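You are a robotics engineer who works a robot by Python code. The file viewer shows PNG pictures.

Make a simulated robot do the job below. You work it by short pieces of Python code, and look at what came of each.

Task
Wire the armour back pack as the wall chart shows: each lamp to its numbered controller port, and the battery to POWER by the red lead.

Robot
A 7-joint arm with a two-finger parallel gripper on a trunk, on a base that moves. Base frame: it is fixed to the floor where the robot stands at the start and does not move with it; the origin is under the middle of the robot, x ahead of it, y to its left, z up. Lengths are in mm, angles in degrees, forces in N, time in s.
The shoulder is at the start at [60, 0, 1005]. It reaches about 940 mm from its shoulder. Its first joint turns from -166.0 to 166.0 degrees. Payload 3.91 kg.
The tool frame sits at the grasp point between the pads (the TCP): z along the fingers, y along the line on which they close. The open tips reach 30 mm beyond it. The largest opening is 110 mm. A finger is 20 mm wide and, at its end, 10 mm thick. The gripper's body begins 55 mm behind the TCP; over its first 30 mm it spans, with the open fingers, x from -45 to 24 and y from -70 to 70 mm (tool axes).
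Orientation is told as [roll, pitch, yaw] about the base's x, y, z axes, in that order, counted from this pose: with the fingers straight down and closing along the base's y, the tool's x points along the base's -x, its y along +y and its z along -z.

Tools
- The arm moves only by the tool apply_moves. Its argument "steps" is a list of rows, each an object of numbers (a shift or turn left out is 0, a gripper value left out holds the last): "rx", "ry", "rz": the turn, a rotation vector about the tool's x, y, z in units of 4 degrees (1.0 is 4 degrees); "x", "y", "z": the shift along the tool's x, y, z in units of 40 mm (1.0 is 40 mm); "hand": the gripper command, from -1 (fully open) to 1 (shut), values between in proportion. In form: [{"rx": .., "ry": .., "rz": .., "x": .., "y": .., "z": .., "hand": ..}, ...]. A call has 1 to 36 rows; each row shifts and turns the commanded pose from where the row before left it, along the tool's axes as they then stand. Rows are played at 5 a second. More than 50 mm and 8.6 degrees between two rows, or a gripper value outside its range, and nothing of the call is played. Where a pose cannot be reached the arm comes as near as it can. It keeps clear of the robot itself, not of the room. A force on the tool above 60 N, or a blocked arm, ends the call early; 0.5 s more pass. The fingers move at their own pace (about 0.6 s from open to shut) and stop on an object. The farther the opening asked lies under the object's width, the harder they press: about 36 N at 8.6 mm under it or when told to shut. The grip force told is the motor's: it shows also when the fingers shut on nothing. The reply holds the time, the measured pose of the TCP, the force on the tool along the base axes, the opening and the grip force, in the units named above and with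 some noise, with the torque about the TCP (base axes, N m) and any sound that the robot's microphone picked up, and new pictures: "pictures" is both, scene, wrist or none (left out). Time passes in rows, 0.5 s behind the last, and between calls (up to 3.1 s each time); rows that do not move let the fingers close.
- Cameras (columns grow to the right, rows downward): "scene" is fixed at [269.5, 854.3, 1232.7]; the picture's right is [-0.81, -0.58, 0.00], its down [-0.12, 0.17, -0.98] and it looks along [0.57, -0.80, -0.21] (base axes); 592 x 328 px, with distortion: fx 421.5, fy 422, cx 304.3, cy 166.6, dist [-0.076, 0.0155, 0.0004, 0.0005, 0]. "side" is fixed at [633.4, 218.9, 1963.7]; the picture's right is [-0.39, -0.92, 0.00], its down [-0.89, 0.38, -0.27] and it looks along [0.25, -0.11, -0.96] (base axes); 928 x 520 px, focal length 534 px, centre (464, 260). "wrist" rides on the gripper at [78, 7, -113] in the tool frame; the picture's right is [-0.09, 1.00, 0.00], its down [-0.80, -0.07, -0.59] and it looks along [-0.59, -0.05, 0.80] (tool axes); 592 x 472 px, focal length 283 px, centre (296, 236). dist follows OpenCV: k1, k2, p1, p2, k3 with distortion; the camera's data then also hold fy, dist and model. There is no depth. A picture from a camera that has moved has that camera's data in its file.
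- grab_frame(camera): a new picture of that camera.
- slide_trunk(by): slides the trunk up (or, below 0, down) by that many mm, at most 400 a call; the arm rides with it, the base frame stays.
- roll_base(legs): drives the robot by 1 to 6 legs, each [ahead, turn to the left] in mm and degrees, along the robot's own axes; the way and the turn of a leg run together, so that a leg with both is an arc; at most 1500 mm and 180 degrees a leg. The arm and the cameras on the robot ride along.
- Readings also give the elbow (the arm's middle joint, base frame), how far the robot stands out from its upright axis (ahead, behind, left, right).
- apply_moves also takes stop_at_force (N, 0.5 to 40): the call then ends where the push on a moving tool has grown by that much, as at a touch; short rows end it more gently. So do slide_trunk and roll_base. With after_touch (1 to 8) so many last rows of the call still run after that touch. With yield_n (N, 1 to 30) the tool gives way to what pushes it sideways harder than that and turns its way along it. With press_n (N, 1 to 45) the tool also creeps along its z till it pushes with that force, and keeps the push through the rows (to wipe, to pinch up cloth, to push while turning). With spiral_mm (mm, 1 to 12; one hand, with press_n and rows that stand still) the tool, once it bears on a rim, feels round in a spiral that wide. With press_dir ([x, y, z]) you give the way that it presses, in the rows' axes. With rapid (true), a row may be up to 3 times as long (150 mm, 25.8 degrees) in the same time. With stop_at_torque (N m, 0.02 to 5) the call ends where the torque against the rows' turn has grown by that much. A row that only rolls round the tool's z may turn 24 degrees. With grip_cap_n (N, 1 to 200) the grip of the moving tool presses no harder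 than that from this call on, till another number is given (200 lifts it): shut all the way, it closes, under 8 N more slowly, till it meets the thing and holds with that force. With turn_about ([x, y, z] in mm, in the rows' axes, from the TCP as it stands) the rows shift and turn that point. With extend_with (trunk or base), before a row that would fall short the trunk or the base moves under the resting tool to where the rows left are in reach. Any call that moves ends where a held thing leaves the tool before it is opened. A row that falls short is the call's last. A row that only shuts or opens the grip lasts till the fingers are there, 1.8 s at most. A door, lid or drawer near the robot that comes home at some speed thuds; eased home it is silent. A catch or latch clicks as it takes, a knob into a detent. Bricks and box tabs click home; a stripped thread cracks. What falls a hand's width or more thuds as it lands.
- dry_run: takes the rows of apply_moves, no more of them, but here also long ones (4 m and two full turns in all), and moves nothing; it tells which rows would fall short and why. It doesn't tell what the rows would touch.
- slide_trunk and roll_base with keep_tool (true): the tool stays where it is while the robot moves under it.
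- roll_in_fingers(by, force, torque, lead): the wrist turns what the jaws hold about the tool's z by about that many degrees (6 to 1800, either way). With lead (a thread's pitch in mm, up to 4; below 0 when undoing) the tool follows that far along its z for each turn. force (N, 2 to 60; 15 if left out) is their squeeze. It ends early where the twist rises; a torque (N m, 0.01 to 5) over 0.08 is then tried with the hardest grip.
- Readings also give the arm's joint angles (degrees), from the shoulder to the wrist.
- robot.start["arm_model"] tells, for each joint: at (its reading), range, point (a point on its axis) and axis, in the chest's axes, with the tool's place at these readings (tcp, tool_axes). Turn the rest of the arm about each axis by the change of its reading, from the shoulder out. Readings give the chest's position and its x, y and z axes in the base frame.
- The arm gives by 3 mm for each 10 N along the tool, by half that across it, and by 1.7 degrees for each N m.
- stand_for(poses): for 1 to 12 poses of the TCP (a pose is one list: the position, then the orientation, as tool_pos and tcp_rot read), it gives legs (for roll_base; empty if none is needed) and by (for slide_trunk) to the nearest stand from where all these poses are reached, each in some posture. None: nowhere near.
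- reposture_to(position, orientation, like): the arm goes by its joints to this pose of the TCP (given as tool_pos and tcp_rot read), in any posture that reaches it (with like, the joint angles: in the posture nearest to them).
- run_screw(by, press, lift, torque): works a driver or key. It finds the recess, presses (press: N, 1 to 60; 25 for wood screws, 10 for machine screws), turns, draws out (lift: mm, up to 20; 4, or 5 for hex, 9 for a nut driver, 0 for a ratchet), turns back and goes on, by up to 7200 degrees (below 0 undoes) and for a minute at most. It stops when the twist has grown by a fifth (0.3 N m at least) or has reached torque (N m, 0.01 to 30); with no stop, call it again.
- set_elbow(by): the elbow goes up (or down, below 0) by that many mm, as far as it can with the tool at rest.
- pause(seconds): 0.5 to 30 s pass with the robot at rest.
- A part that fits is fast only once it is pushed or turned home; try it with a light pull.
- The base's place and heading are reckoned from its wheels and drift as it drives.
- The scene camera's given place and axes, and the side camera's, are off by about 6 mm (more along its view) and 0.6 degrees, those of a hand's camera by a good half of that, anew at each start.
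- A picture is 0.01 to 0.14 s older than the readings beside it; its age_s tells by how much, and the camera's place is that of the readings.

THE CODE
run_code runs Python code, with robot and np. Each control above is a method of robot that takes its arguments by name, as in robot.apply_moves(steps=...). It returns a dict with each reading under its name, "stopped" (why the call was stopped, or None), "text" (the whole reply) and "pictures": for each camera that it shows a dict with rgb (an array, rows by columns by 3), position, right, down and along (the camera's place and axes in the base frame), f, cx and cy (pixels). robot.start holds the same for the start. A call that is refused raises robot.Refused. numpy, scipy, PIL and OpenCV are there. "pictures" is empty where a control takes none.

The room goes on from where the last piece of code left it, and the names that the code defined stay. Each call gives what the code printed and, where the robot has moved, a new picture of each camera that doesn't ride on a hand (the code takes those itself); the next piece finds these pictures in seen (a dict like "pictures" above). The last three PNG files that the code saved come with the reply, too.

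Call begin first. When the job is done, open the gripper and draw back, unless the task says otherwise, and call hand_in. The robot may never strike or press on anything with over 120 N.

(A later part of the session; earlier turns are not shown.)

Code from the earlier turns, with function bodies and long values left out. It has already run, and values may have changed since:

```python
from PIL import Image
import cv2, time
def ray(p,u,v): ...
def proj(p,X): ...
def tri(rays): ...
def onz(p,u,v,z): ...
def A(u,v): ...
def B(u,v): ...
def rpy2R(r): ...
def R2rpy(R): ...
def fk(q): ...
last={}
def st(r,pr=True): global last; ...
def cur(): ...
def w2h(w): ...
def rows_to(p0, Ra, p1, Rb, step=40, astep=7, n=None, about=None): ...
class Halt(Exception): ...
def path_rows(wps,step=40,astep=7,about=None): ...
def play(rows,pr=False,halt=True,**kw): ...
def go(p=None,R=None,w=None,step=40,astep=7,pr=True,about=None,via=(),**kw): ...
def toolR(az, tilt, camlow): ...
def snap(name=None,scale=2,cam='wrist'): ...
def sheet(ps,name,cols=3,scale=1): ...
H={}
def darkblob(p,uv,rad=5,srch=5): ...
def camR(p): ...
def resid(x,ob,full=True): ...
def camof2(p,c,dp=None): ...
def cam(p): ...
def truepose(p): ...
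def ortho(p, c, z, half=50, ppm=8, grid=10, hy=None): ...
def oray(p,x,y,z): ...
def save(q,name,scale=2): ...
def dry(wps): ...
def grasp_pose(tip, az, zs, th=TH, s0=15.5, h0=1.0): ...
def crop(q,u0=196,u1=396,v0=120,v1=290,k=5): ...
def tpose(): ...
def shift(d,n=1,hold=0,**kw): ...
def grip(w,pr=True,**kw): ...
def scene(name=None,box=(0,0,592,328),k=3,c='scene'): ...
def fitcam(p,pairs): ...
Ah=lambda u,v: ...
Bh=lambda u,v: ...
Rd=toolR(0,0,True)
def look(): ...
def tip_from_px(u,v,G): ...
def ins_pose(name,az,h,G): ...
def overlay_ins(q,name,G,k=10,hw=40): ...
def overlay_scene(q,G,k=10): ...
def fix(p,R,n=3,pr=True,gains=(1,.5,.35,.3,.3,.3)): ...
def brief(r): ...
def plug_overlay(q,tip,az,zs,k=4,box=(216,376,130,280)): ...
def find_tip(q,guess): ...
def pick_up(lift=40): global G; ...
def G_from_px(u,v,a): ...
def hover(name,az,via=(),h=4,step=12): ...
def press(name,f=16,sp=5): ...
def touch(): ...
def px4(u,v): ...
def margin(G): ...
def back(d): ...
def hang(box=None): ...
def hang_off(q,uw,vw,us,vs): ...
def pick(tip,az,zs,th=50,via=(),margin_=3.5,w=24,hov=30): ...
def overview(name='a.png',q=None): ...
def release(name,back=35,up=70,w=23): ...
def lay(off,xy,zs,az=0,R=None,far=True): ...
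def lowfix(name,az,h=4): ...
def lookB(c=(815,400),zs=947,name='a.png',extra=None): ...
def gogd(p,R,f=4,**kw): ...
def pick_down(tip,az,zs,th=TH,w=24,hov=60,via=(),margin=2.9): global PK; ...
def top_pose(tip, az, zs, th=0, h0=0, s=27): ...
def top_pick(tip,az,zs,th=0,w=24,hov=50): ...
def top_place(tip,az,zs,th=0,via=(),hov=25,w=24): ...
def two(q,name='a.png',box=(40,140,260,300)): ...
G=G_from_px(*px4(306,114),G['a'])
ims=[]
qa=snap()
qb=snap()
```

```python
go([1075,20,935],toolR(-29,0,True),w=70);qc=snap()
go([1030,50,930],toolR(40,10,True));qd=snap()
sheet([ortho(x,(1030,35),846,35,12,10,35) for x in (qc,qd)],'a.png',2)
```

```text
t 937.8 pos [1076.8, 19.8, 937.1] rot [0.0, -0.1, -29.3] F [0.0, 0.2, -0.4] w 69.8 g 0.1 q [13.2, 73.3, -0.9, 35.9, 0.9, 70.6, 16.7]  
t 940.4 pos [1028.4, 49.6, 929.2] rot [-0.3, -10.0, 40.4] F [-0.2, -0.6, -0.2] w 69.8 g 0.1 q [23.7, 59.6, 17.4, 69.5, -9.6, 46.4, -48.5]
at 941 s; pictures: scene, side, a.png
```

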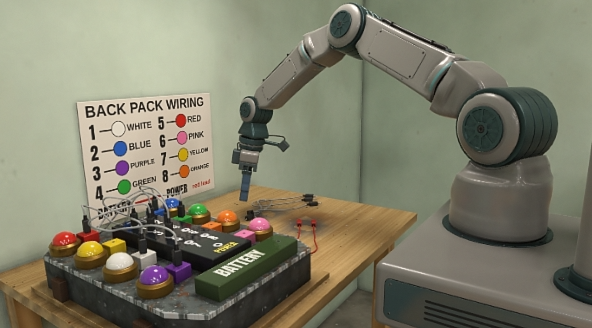

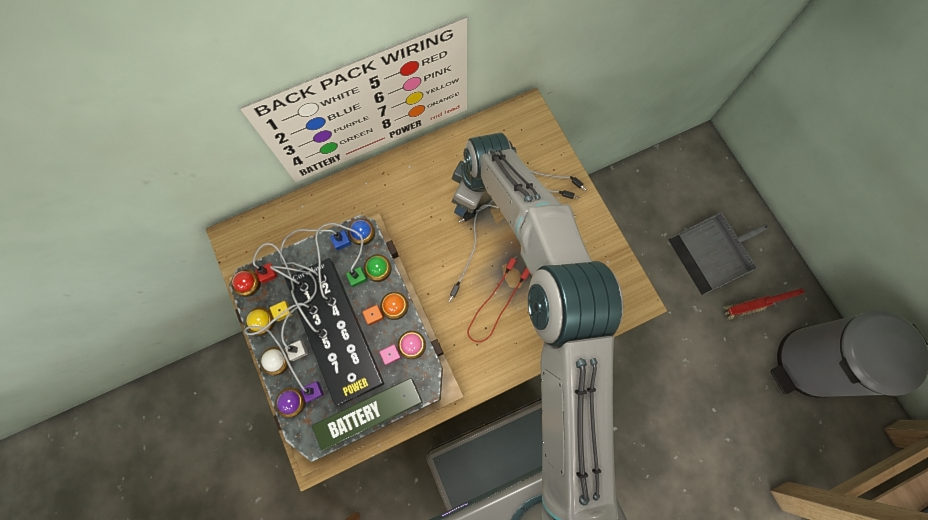

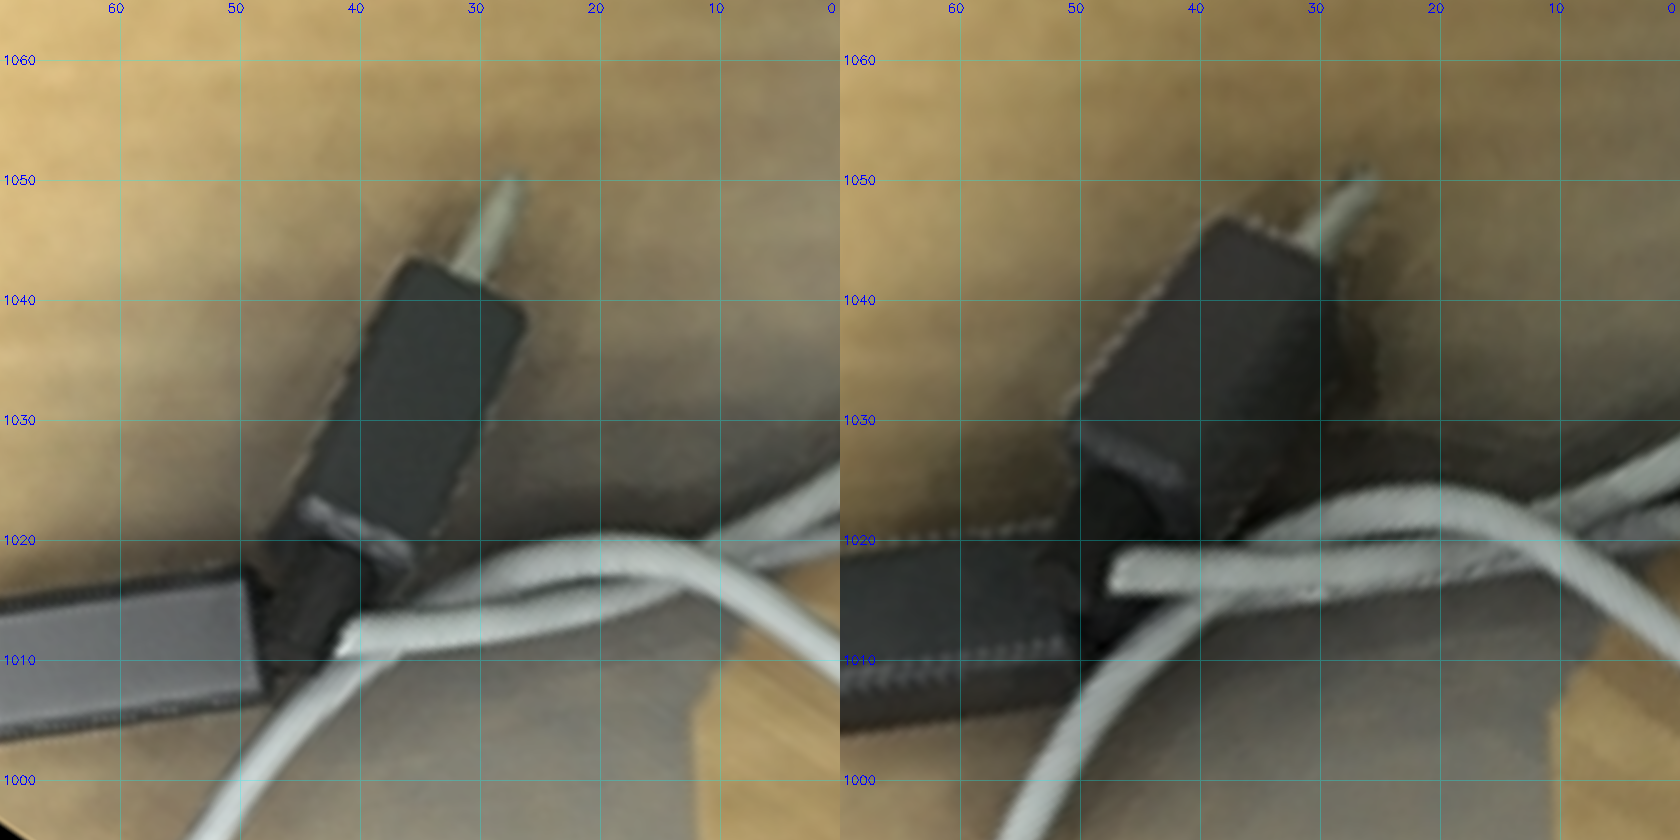

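```python
go([1040,30,960],toolR(-21,0,True),w=23,pr=False)
im=top_pick((1011.8,42.1),159,840,th=0,hov=50,w=23)
gogd(cur()[0]+[-8,-5,22],cur()[1],step=5,f=3);q=snap()
sheet([crop(q,196,396,110,280,4),cv2.resize(im,(800,680))],'a.png',2)
```

```text
fix err [ 0.12  0.74 -0.75] 0.3 q [12.9, 67.5, -0.8, 57.2, 1.2, 55.1, 8.2]
t 949.7 pos [1036.8, 31.1, 871.0] rot [0.2, -0.1, -21.0] F [-0.7, 1.0, -0.3] w 23.0 g 0.0 q [12.9, 69.4, -0.8, 56.1, 1.2, 54.4, 8.2] STOP stopped in row 11: the force on the tool changed by as much as was asked; the commanded pose now lies on the row's line, as far along as the tool got
 d [ 0.6 -1.   1.8]
t 950.7 pos [1036.9, 31.0, 871.0] rot [0.2, -0.1, -21.0] F [-0.3, 0.1, 0.5] w 10.8 g 36.2 q [12.9, 69.4, -0.8, 56.1, 1.2, 54.4, 8.2]
at 952 s; pictures: scene, side, a.png
```

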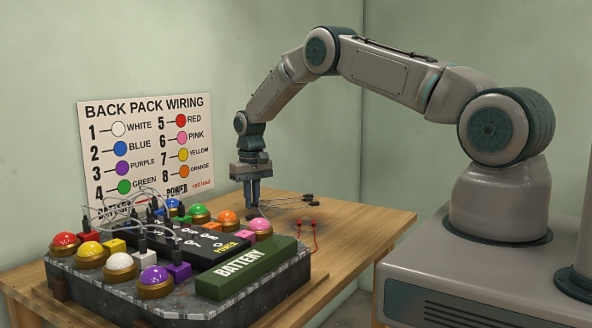

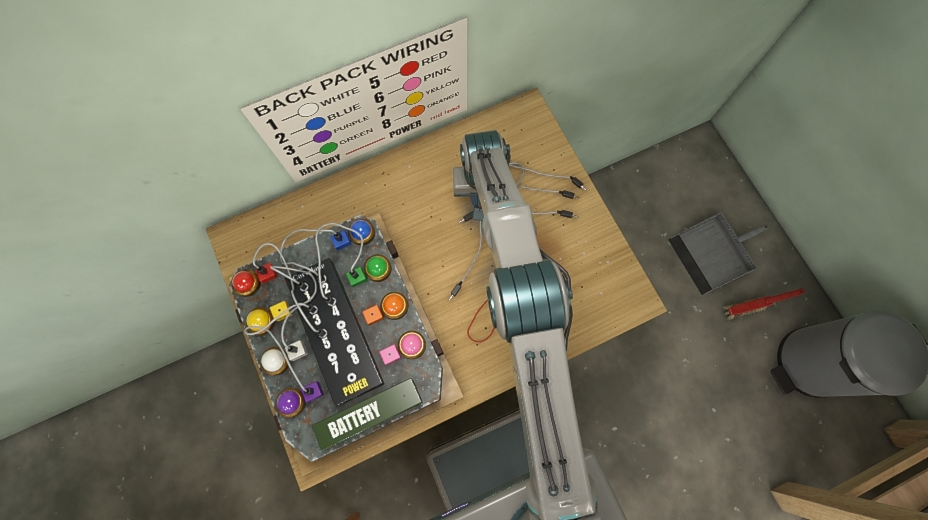

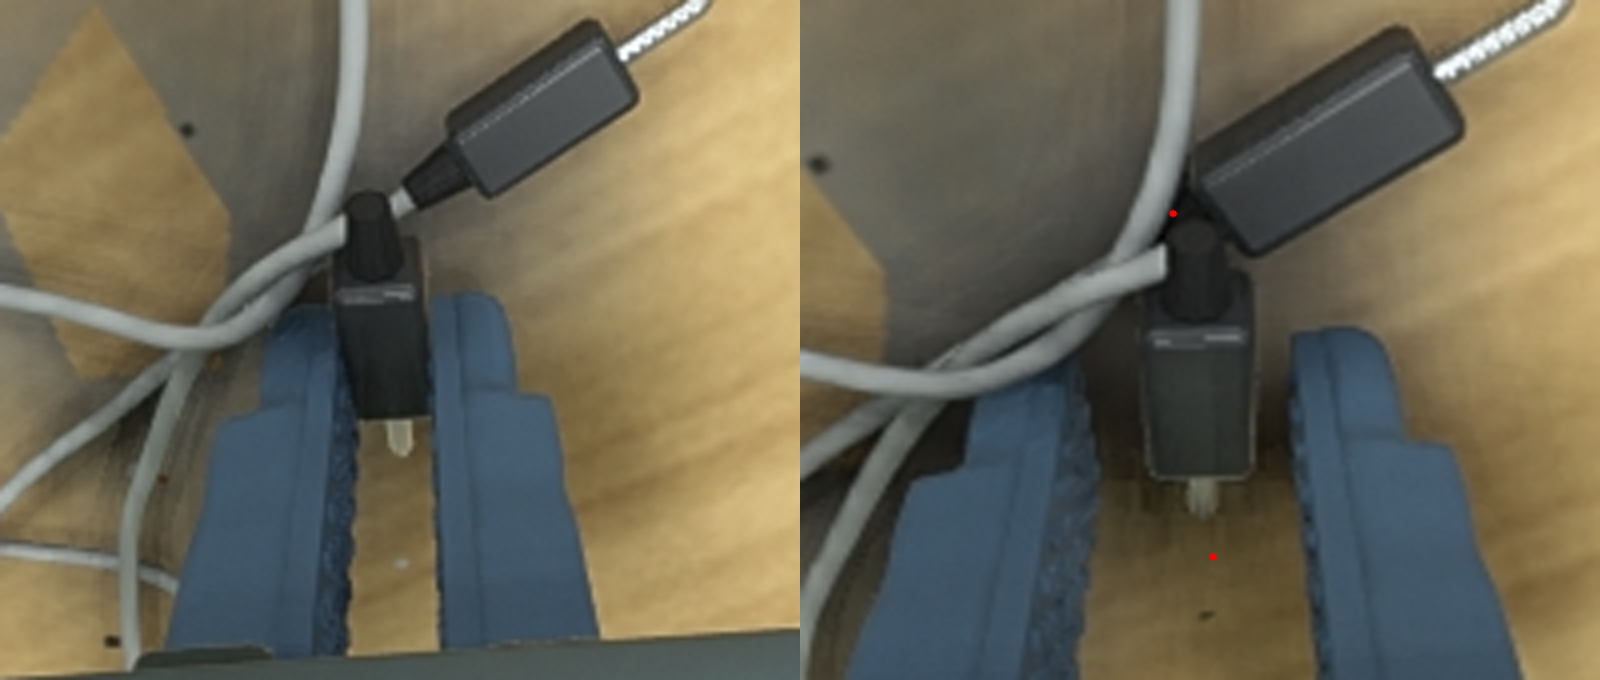

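```python
gogd([1010,55,950],toolR(70,0,True),step=6,astep=4,f=3)
q1=snap()
gogd([950,25,925],toolR(140,0,True),step=6,astep=4,f=3)
q2=snap();st(last)
sheet([crop(q1,146,446,60,290,2),crop(q2,146,446,60,290,2),cv2.resize(scene(None,(220,160,340,250),5)[0],(600,460))],'a.png',3)
```

```text
t 962.1 pos [952.0, 25.3, 925.1] rot [-0.2, 0.1, 140.3] F [0.4, 0.6, -0.1] w 10.7 g 36.0 q [35.6, 56.7, 32.1, 83.6, -35.4, 49.8, -131.2]
at 962 s; pictures: scene, side, a.png
```

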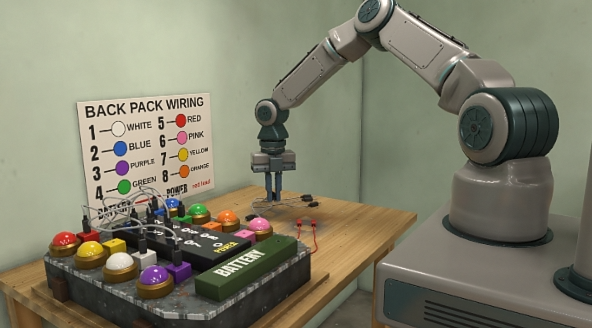

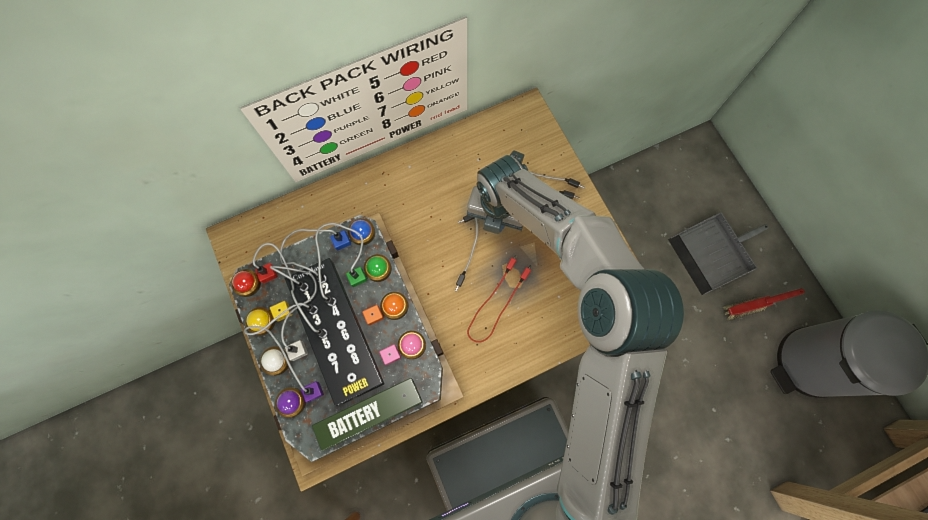

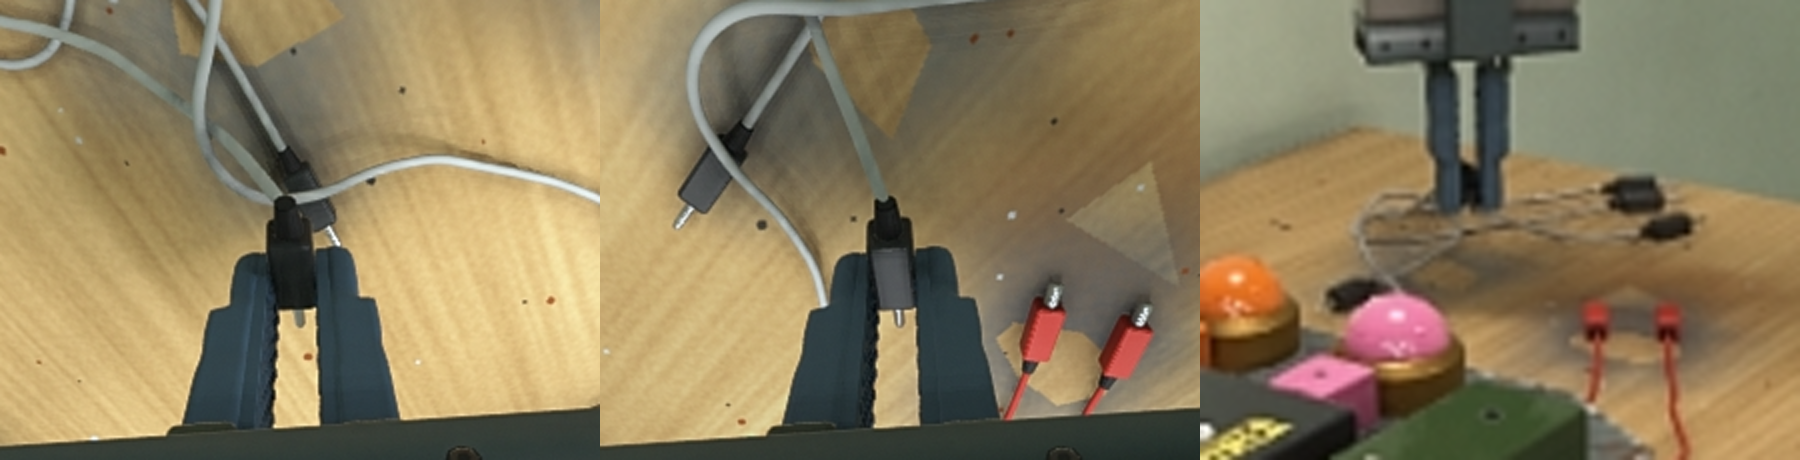

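```python
gogd([945,20,880],toolR(150,0,True),step=6,f=3);shift((0,0,-14),n=10,stop_at_force=3,halt=False);grip(55)
go(cur()[0]+[0,0,90],None,step=10,pr=False)
go([930,60,1080],toolR(-10,0,True),w=110,via=[([940,30,1040],toolR(70,0,True))]);qa=snap()
go([900,125,960],toolR(-25,0,True));qb=snap()
sheet([ortho(qa,(970,0),845,140,3,20,170),cv2.resize(ortho(qb,(880,130),846,42,10),(840,840))[:, :840].repeat(1,1)][0:1],'a.png',1)
Image.fromarray(ortho(qb,(880,130),846,42,8)).save('b.png')
```

```text
t 966.9 pos [944.5, 18.7, 869.7] rot [-0.1, 0.0, 149.8] F [0.0, -0.6, 0.3] w 10.7 g 35.9 q [36.0, 62.0, 31.4, 83.7, -39.8, 45.7, -138.5] STOP stopped in row 10: the force on the tool changed by as much as was asked; the commanded pose now lies on the row's line, as far along as the tool got
t 967.9 pos [944.6, 18.8, 869.8] rot [-0.1, -0.1, 149.8] F [0.7, -0.1, 0.3] w 55.3 g 0.0 q [36.0, 62.0, 31.4, 83.7, -39.8, 45.7, -138.5]  
t 975.4 pos [929.8, 58.7, 1078.4] rot [0.0, -0.1, -10.2] F [0.6, -0.3, 0.2] w 109.8 g 0.0 q [13.9, 35.1, 1.7, 87.0, -1.2, 57.8, -0.7]  
t 977.0 pos [901.3, 123.1, 959.4] rot [-0.4, 0.2, -24.5] F [0.8, -0.1, -0.5] w 109.8 g 0.0 q [5.2, 41.0, -1.8, 99.5, 1.4, 39.7, 18.0]
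at 978 s; pictures: scene, side, a.png, b.png
```

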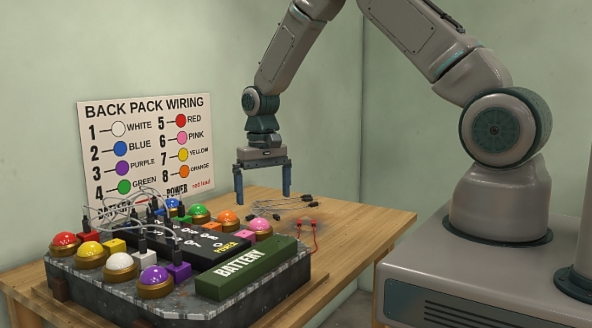

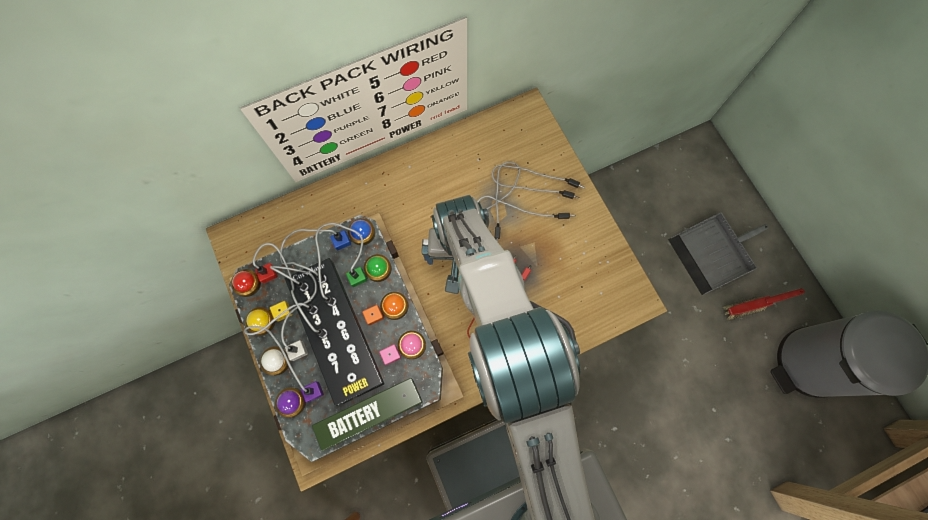

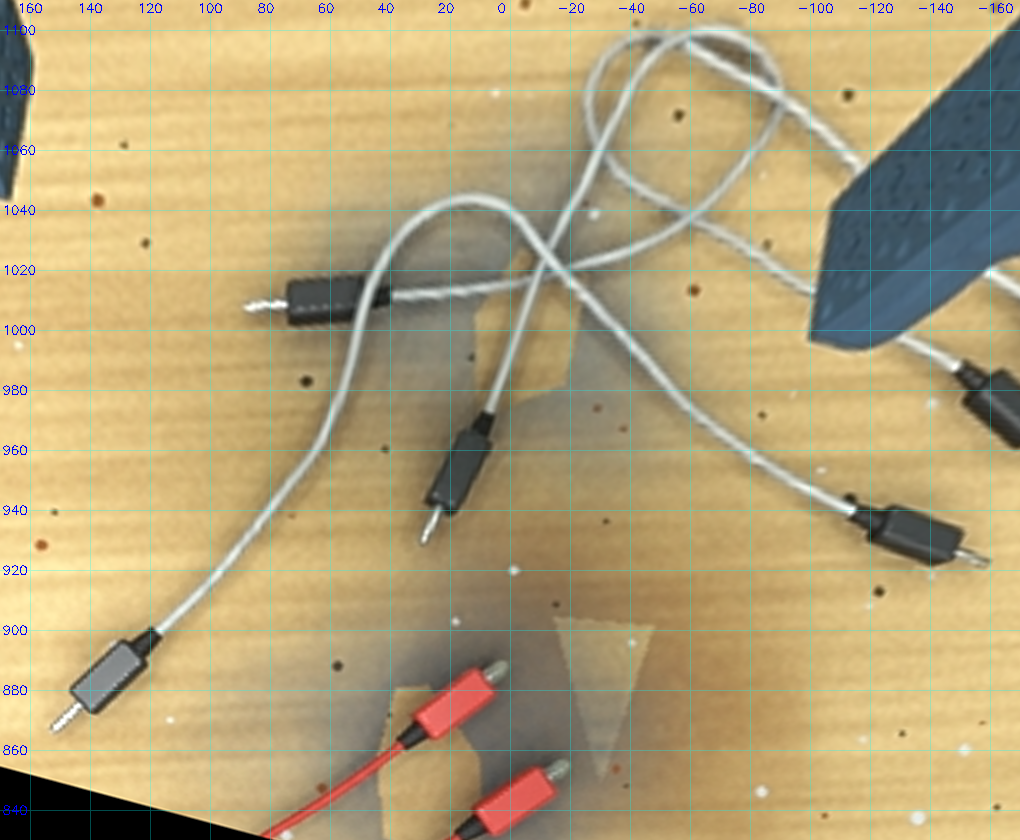

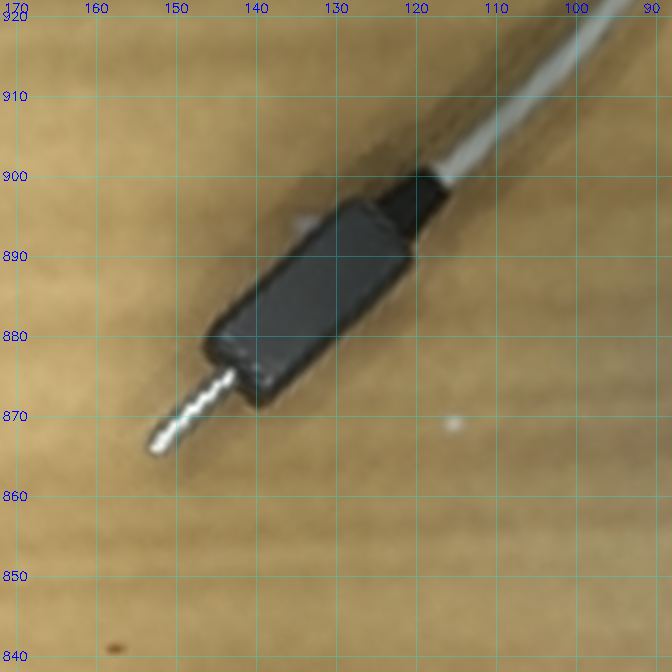

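```python
im=pick((865.3,153),133.8,840,th=54,hov=50)
ims=pick_up(40)
go([930,60,1120],toolR(140,20,False),via=[([910,100,1010],toolR(135,35,False))],step=12,astep=4)
sheet([im,ims[1],cv2.resize(scene(None,(210,80,370,250),4)[0],(640,600))],'a.png',3)
```

```text
fix err [ 0.04 -0.17 -0.55] 0.26 q [19.0, 75.7, 5.6, 56.9, 19.9, 95.5, 25.0]
t 988.0 pos [898.8, 116.5, 865.9] rot [-0.2, 53.9, -46.2] F [0.2, 0.9, 1.7] w 24.2 g 0.0 q [19.0, 77.2, 5.5, 55.7, 19.8, 95.3, 24.8] STOP stopped in row 11: the force on the tool changed by as much as was asked; the commanded pose now lies on the row's line, as far along as the tool got
 touch True corner h 0.9 d [-0.84 -0.84  0.93]
t 989.0 pos [898.9, 117.0, 866.0] rot [-0.2, 53.8, -46.3] F [0.8, 0.2, 1.2] w 11.0 g 35.9 q [19.0, 77.2, 5.5, 55.7, 19.8, 95.2, 24.8]  
{'tip': array([10.46,  1.1 , 49.47]), 'a': array([0.59, 0.  , 0.81])} [292.67 166.82] w 11.0
t 995.3 pos [927.7, 62.2, 1120.5] rot [-0.1, 19.7, -40.1] F [0.6, 0.1, 0.4] w 11.0 g 35.9 q [15.3, 42.5, -0.4, 68.4, 8.5, 87.1, 23.7]  
  off by 3.2 mm 0.3 deg
at 996 s; pictures: scene, side, a.png
```

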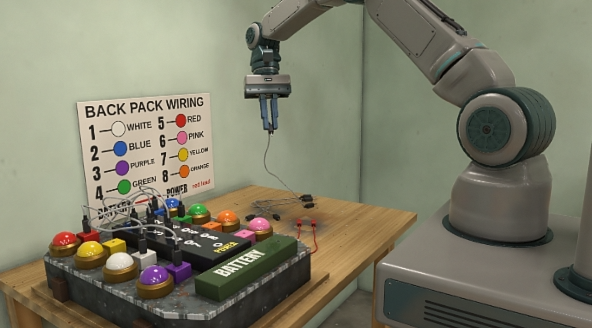

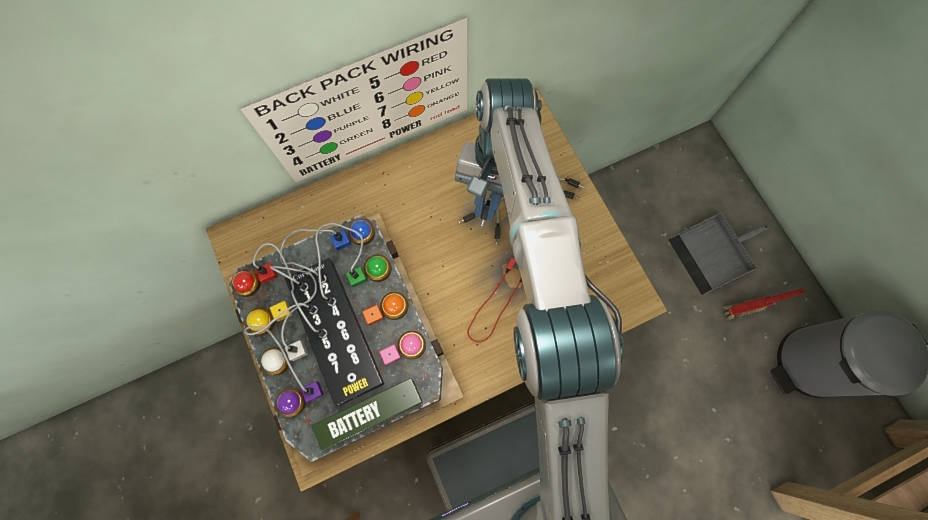

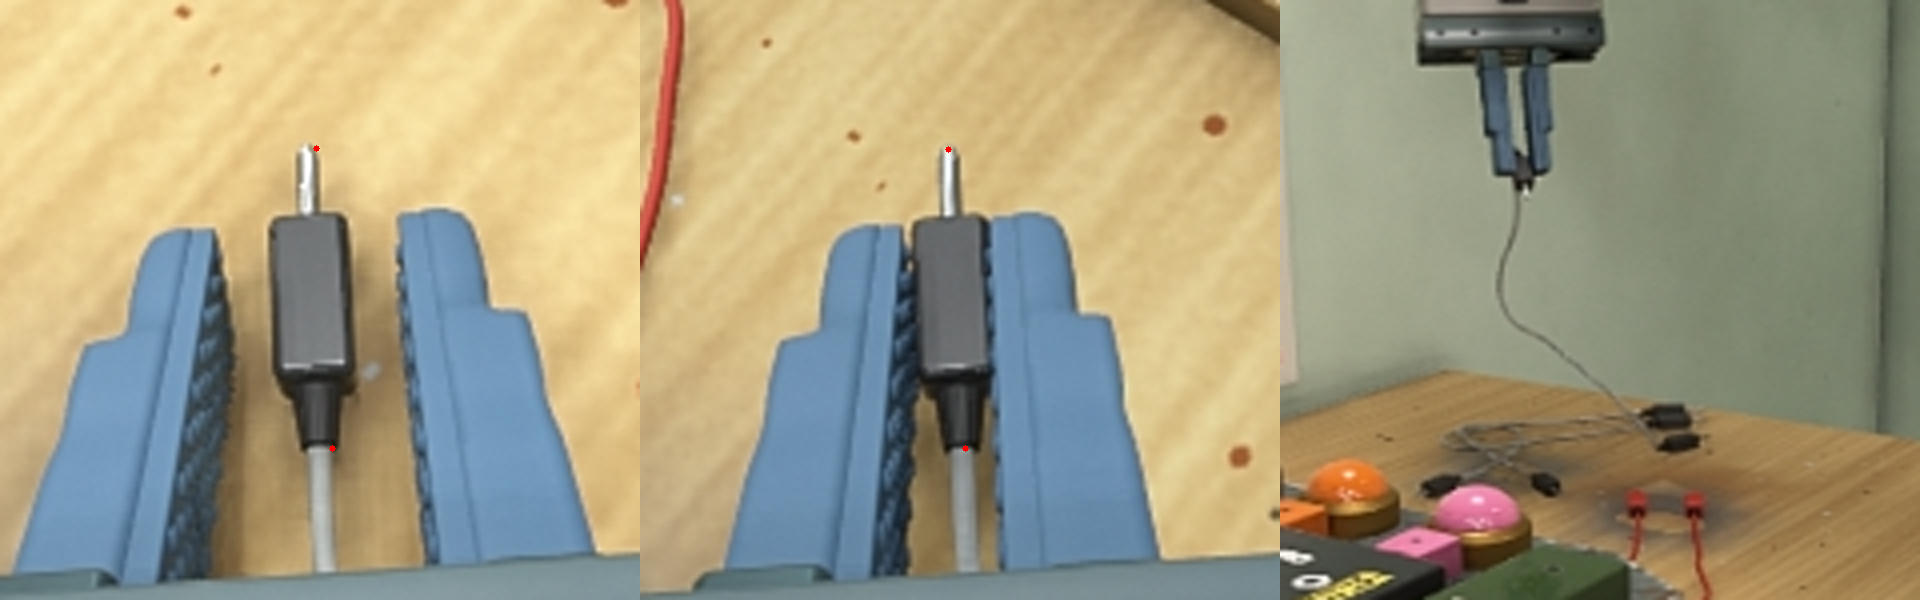

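```python
G=G_from_px(*px4(308,144),G['a']);print(margin(G))
go([860,-70,1330],Rd,via=[([880,-60,1180],toolR(165,8,False))],step=15,astep=4)
go([712,393,1335],Rd,via=[([810,150,1375],Rd),([760,280,1375],Rd),([712,393,1365],Rd)],step=12)
q,im=hang();Image.fromarray(im).save('a.png')
```

```text
4.125698178558942
t 1000.6 pos [861.1, -71.4, 1330.4] rot [-0.1, 0.3, 0.0] F [0.3, -0.6, 0.4] w 11.0 g 36.5 q [29.3, 25.7, 2.7, 60.6, -1.3, 93.9, -25.9]  
t 1010.8 pos [710.6, 394.9, 1332.6] rot [0.3, 0.1, 0.0] F [0.6, -0.1, -0.5] w 11.0 g 36.0 q [-7.6, 1.8, 25.3, 92.8, -0.6, 85.4, 34.1]  
  off by 3.4 mm 0.3 deg
at 1015 s; pictures: scene, side, a.png
```

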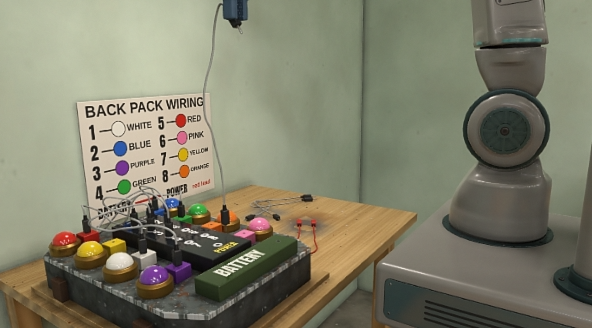

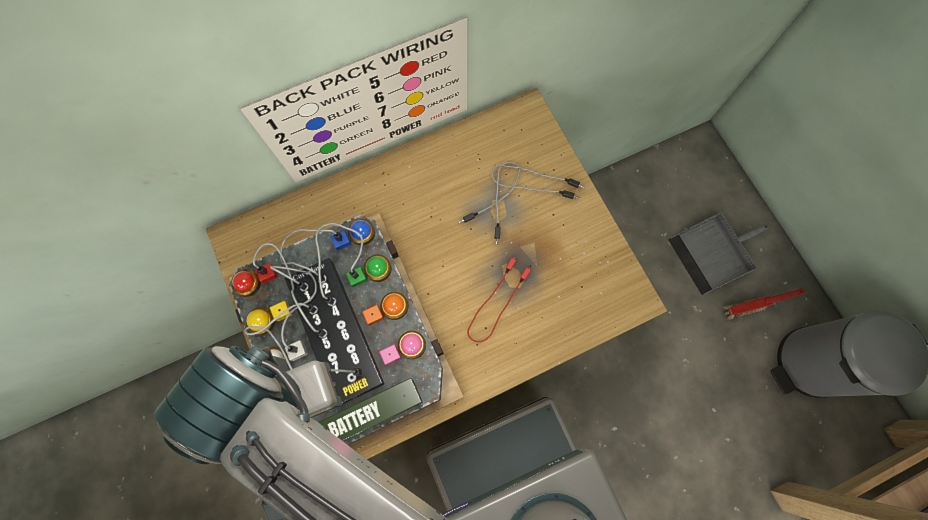

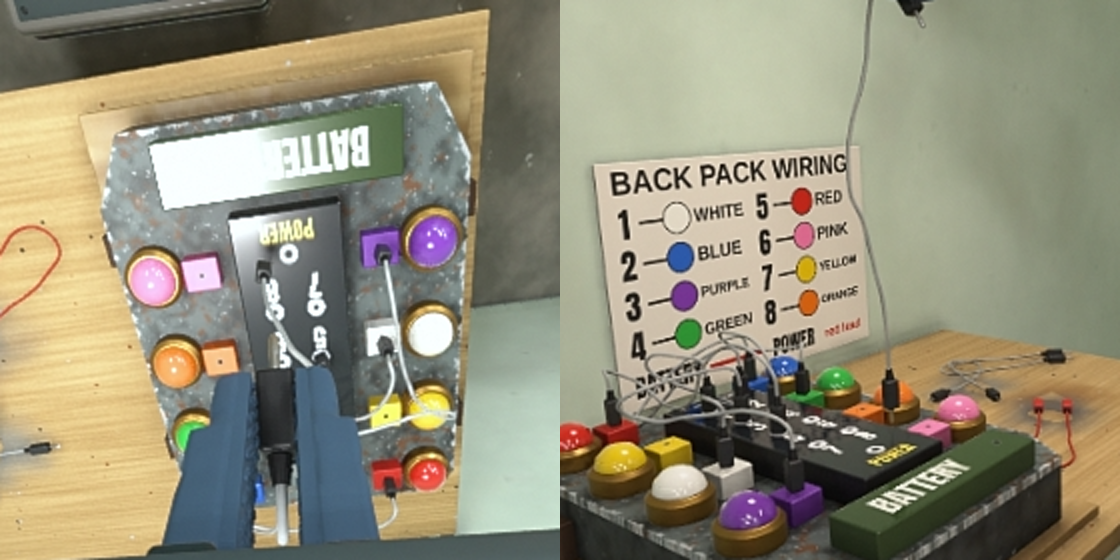

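```python
off=hang_off(q,263,270,891,394)
q=lay(off,(752,377),947,az=3)
im=ortho(q,(785,390),953,58,5)
pi_,Ri=ins_pose('yellow',-45,75,G)
wps=[([915,440,1170],toolR(-20,10,True)),([935,485,1110],toolR(-45,30,True))]
dry(wps+[(pi_,Ri),(pi_-[0,0,90],Ri)])
gogd(pi_,Ri,via=wps,step=8,astep=4)
q=snap();two(q,'b.png');Image.fromarray(im).save('a.png')
```

```text
B [767.91 379.71 989.82] [0.1 0.1] off [  57.37  -15.41 -370.59]
every row is in reach
at 1038 s; pictures: scene, side, b.png, a.png
```

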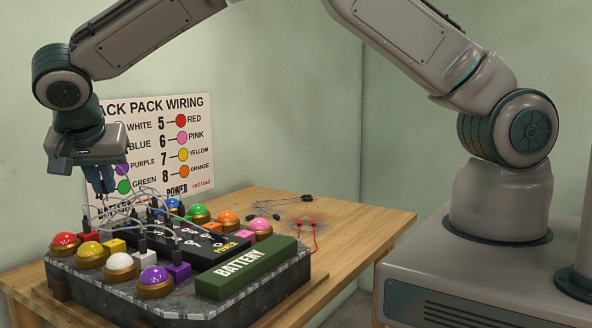

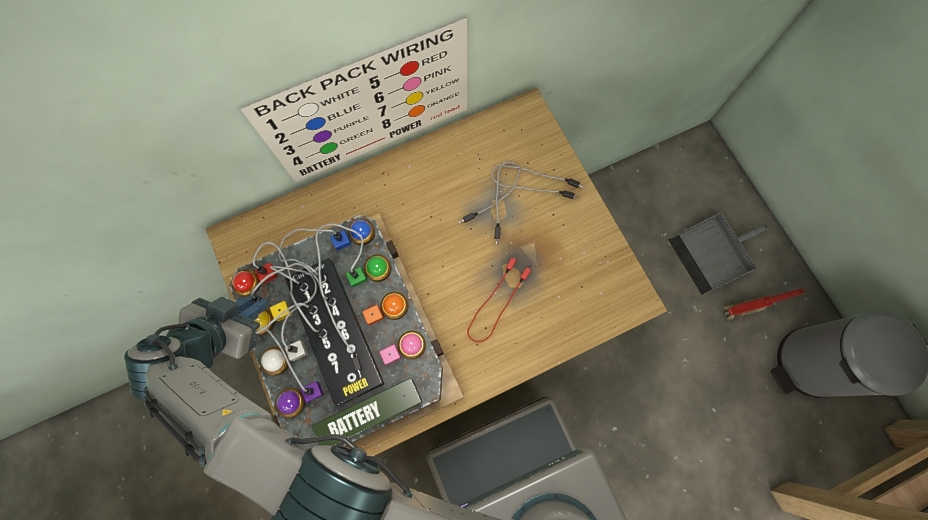

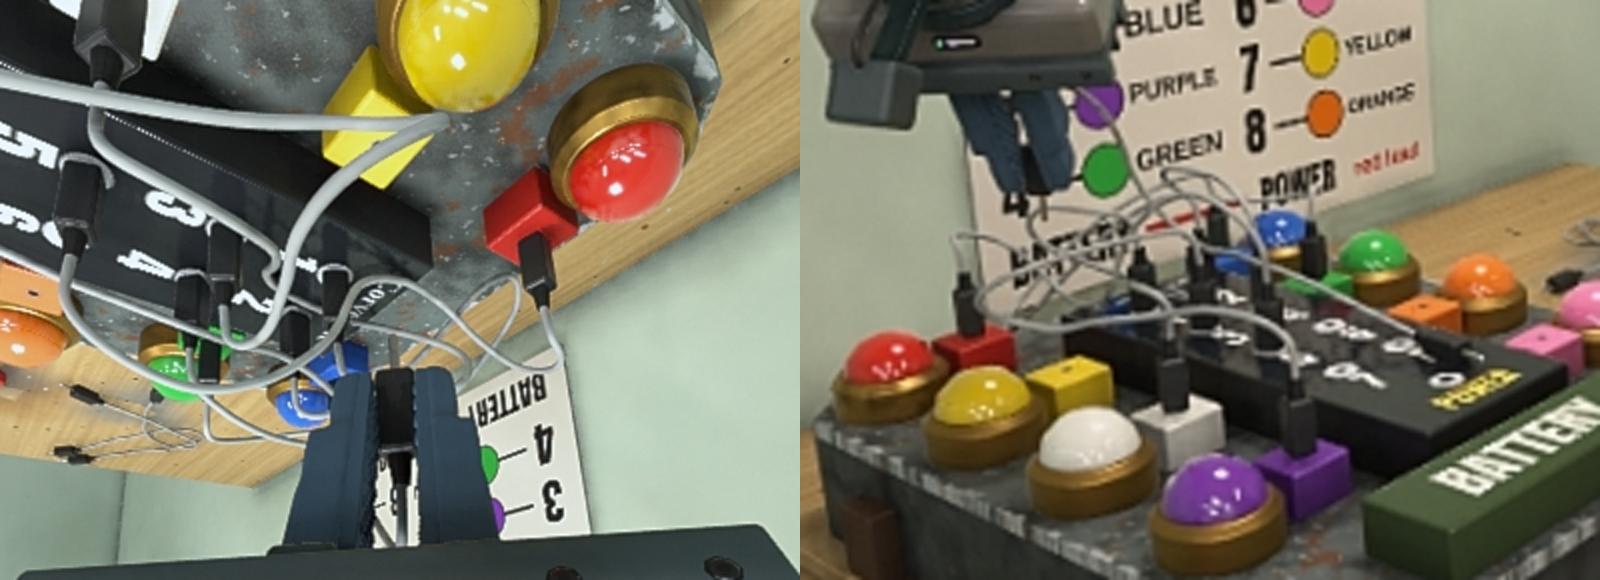

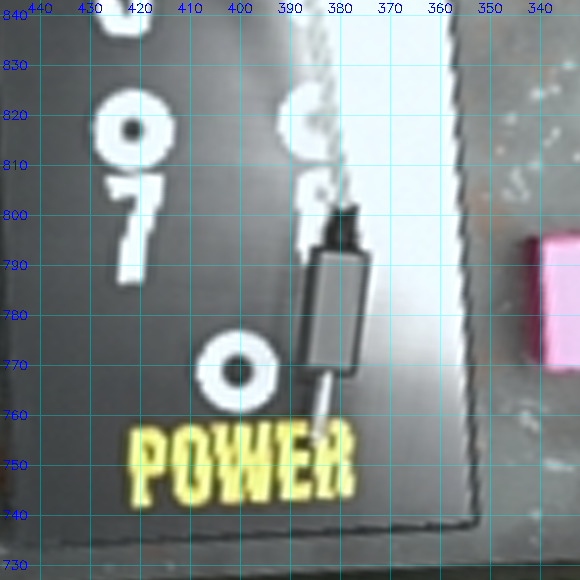

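```python
pi_,Ri=ins_pose('yellow',-45,4,G)
gogd(pi_+[16,-4,12],Ri,via=[(pi_+[16,-4,70],Ri)],step=5)
gogd(pi_,Ri,via=[(pi_+[0,0,6],Ri)],step=4);q=fix(pi_,Ri)
print(robot.pause(seconds=1)['force'])
sheet([overlay_ins(q,'yellow',G,5,60),cv2.resize(scene(None,(60,170,180,270),5)[0],(900,750))[:, 100:700]],'a.png',2)
```

```text
fix err [ 0.75 -0.51  0.77] 0.18 q [-42.4, 53.5, -3.8, 75.3, -40.9, 56.2, 111.2]
[-0.3, 0.2, 0.0]
 tip-hole [ 0.86 -0.44  4.78]
at 1048 s; pictures: scene, side, a.png
```

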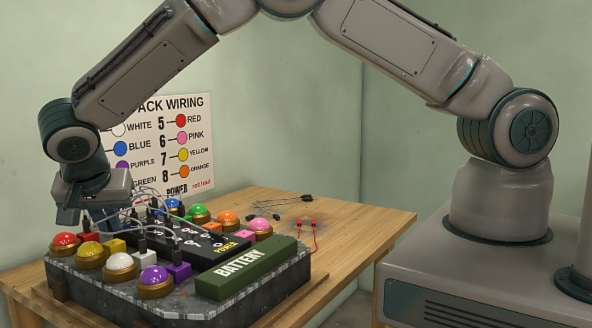

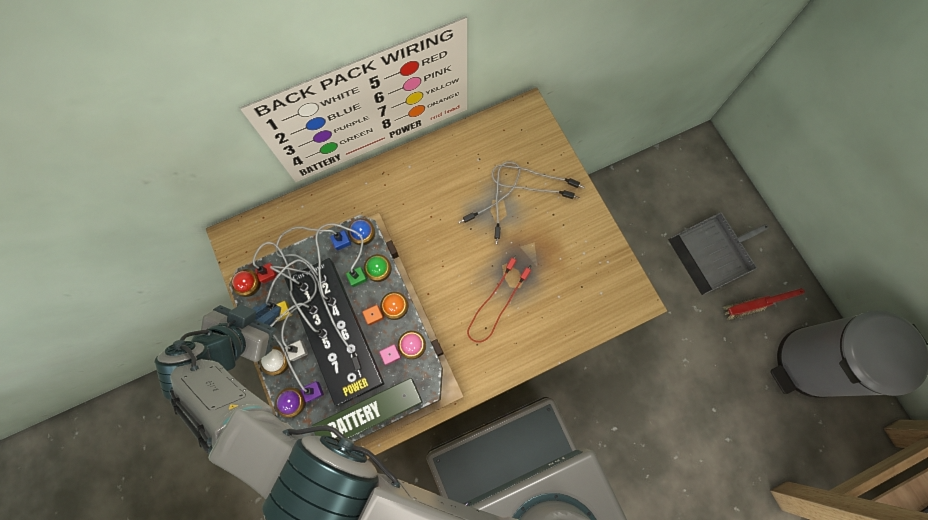

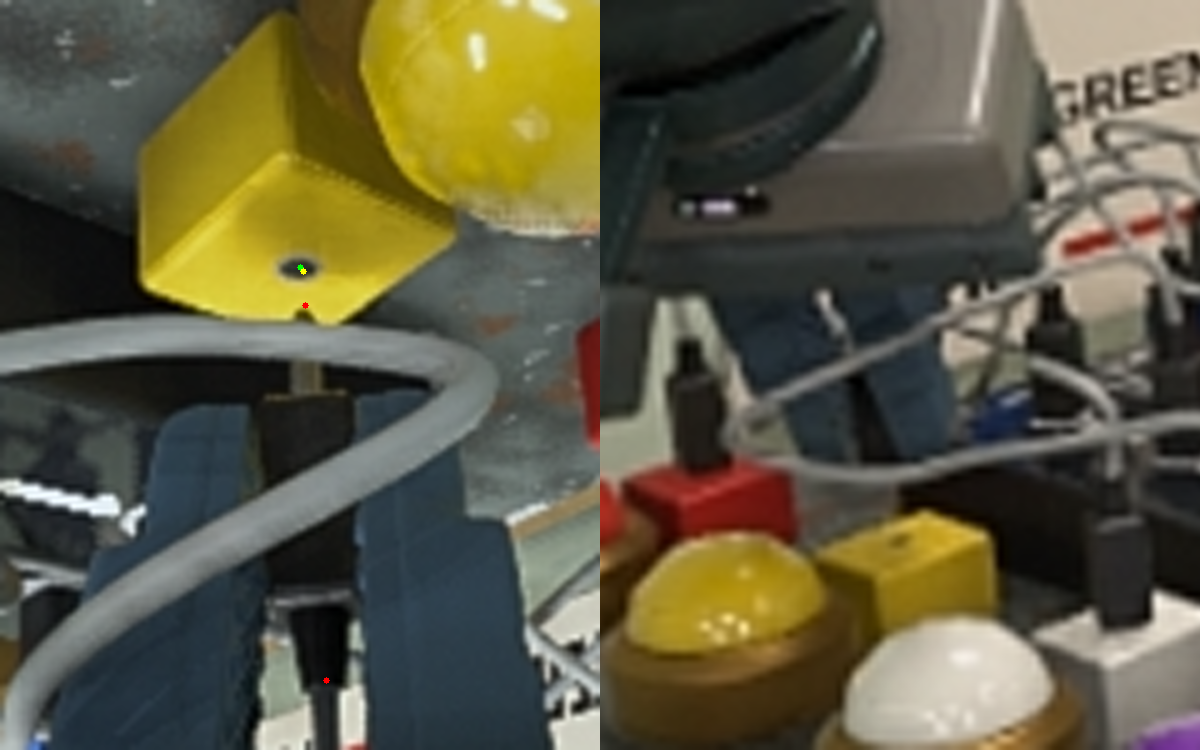

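```python
r=press('yellow')
if 'snap' in r['text']:
    q=release('yellow',back=35,up=100);Image.fromarray(crop(q,196,396,90,250,3)).save('b.png')
    qa,qb=lookB((790,385))
```

```text
t 1065.9 pos [929.7, 504.3, 973.9] rot [-2.7, -36.6, -42.5] F [-4.5, -7.4, 8.0] w 11.0 g 35.5 q [-43.4, 56.3, -5.0, 73.1, -39.9, 57.0, 109.2]  
['force: [-4.5, -7.4, 8.0]', 'mean force: [0.29, -0.19, 7.02]', 'torque: [-0.44, 0.1, -0.17]', 'gripper_width: 11.0', 'grip_force: 35.5', 'the tool went since the first touch: [0.3, 1.7, -3.2]']
 tip-hole [  0.33  -0.81 -12.5 ]
at 1066 s; pictures: scene, side, b.png
```

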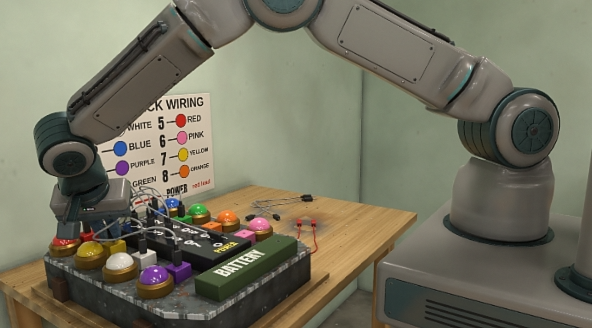

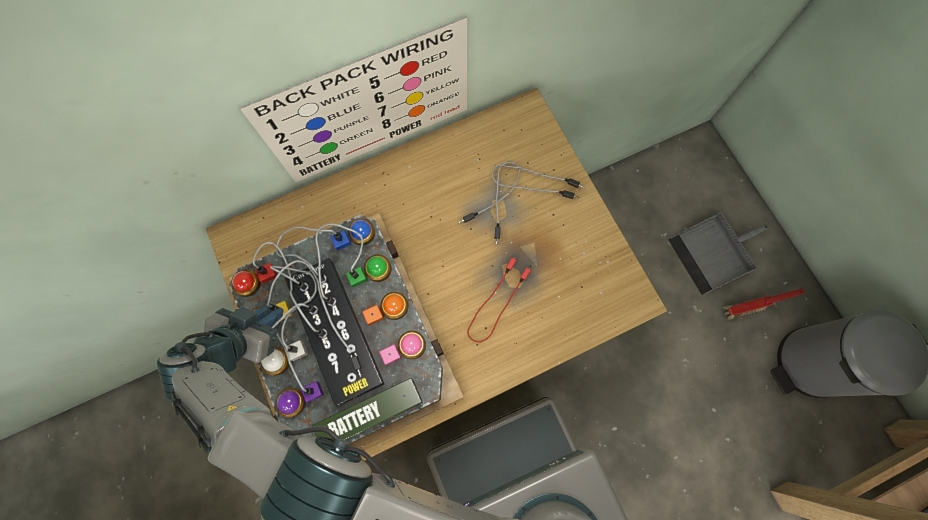

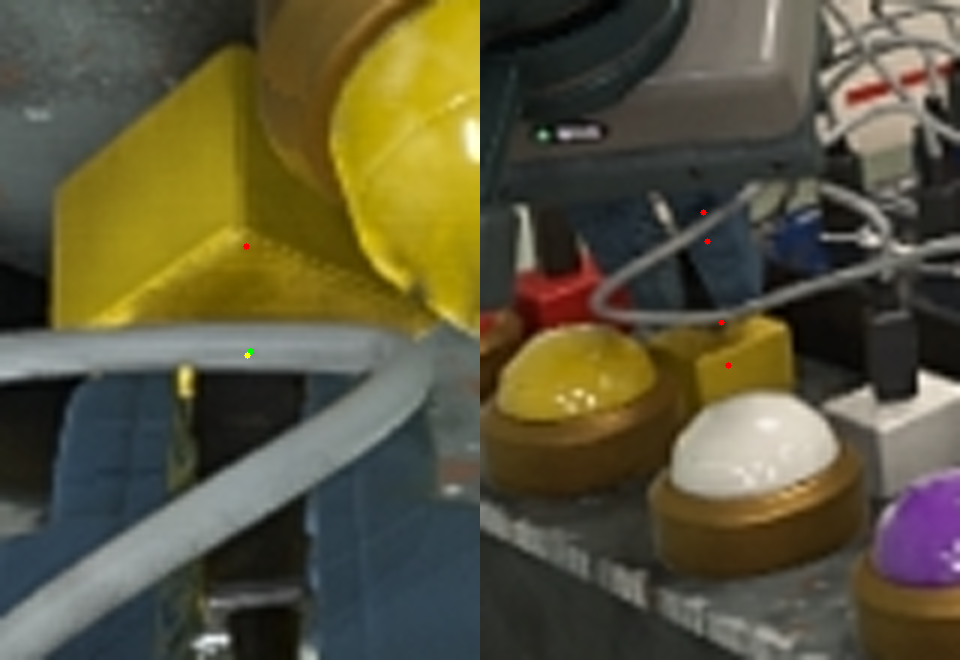

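```python
tp,tR=tpose();t=tp+tR@G['tip']-tR@G['a']*12
pn=t-Ri@(G['tip']-G['a']*12)+[-.5,-.8,1.5]
play(rows_to(tp,tR,pn,Ri,n=4)+[{}],pr=True);r=robot.pause(seconds=1);brief(r)
r=st(robot.apply_moves(steps=[{}]*6,yield_n=1.5));brief(r)
tp,tR=tpose();print(tp+tR@G['tip']-H['yellow'])
```

```text
t 1068.0 pos [930.2, 501.5, 973.9] rot [-0.2, -35.8, -44.8] F [-2.8, -6.2, 4.9] w 11.0 g 35.9 q [-43.2, 55.3, -5.2, 74.8, -39.7, 54.8, 111.0]  
['force: [-3.1, -5.8, 5.0]', 'mean force: [-3.39, -6.45, 4.48]', 'torque: [-0.39, 0.09, -0.19]', 'gripper_width: 11.0', 'grip_force: 36.1']
t 1070.3 pos [930.2, 501.5, 973.9] rot [-0.2, -35.8, -44.8] F [-3.5, -6.9, 4.6] w 11.0 g 35.7 q [-43.2, 55.3, -5.2, 74.9, -39.6, 54.7, 111.0]  
['force: [-3.5, -6.9, 4.6]', 'mean force: [-3.36, -6.61, 4.46]', 'torque: [-0.36, 0.08, -0.14]', 'gripper_width: 11.0', 'grip_force: 35.7']
[ -1.01  -0.1  -11.65]
at 1071 s; pictures: scene, side
```

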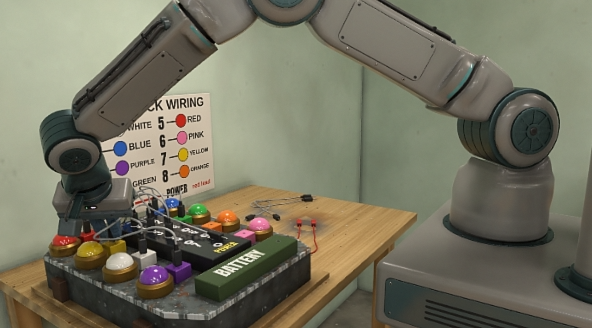

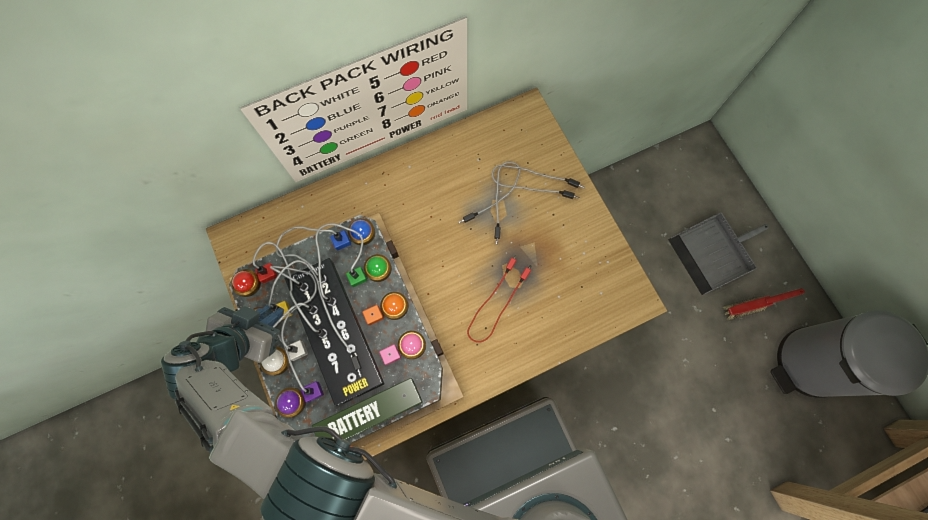

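```python
def relax(n=5):
    for i in range(n):
        F=np.array(robot.pause(seconds=0.8)['force']);print('  F',F)
        if np.linalg.norm(F[:2])<1.8: break
        d=np.r_[F[:2]*0.3,0];d*=max(1,1.1/np.linalg.norm(d));shift(d)
relax()
r=st(robot.apply_moves(steps=[{}]*12,press_n=18,press_dir=G['a'].tolist()));brief(r)
q=snap();sheet([overlay_ins(q,'yellow',G,6),overlay_scene(q,G,6)],'b.png',2)
```

```text
F [-3.7 -7.2  3.9]
  F [-1.1 -4.4  3.8]
  F [-0.3 -2.   3.9]
  F [ 1.3 -1.   3.7]
t 1077.5 pos [930.0, 499.9, 971.6] rot [1.0, -36.2, -45.0] F [0.5, -2.5, 17.3] w 11.0 g 36.3 q [-43.8, 55.2, -5.9, 75.9, -40.3, 53.2, 112.2]  
['force: [0.5, -2.5, 17.3]', 'mean force: [0.92, -1.85, 14.9]', 'torque: [-0.32, -0.2, -0.05]', 'gripper_width: 11.0', 'grip_force: 36.3', 'heard: snap']
 tip-hole [ -0.32   1.29 -15.63]
at 1078 s; pictures: scene, side, b.png
```

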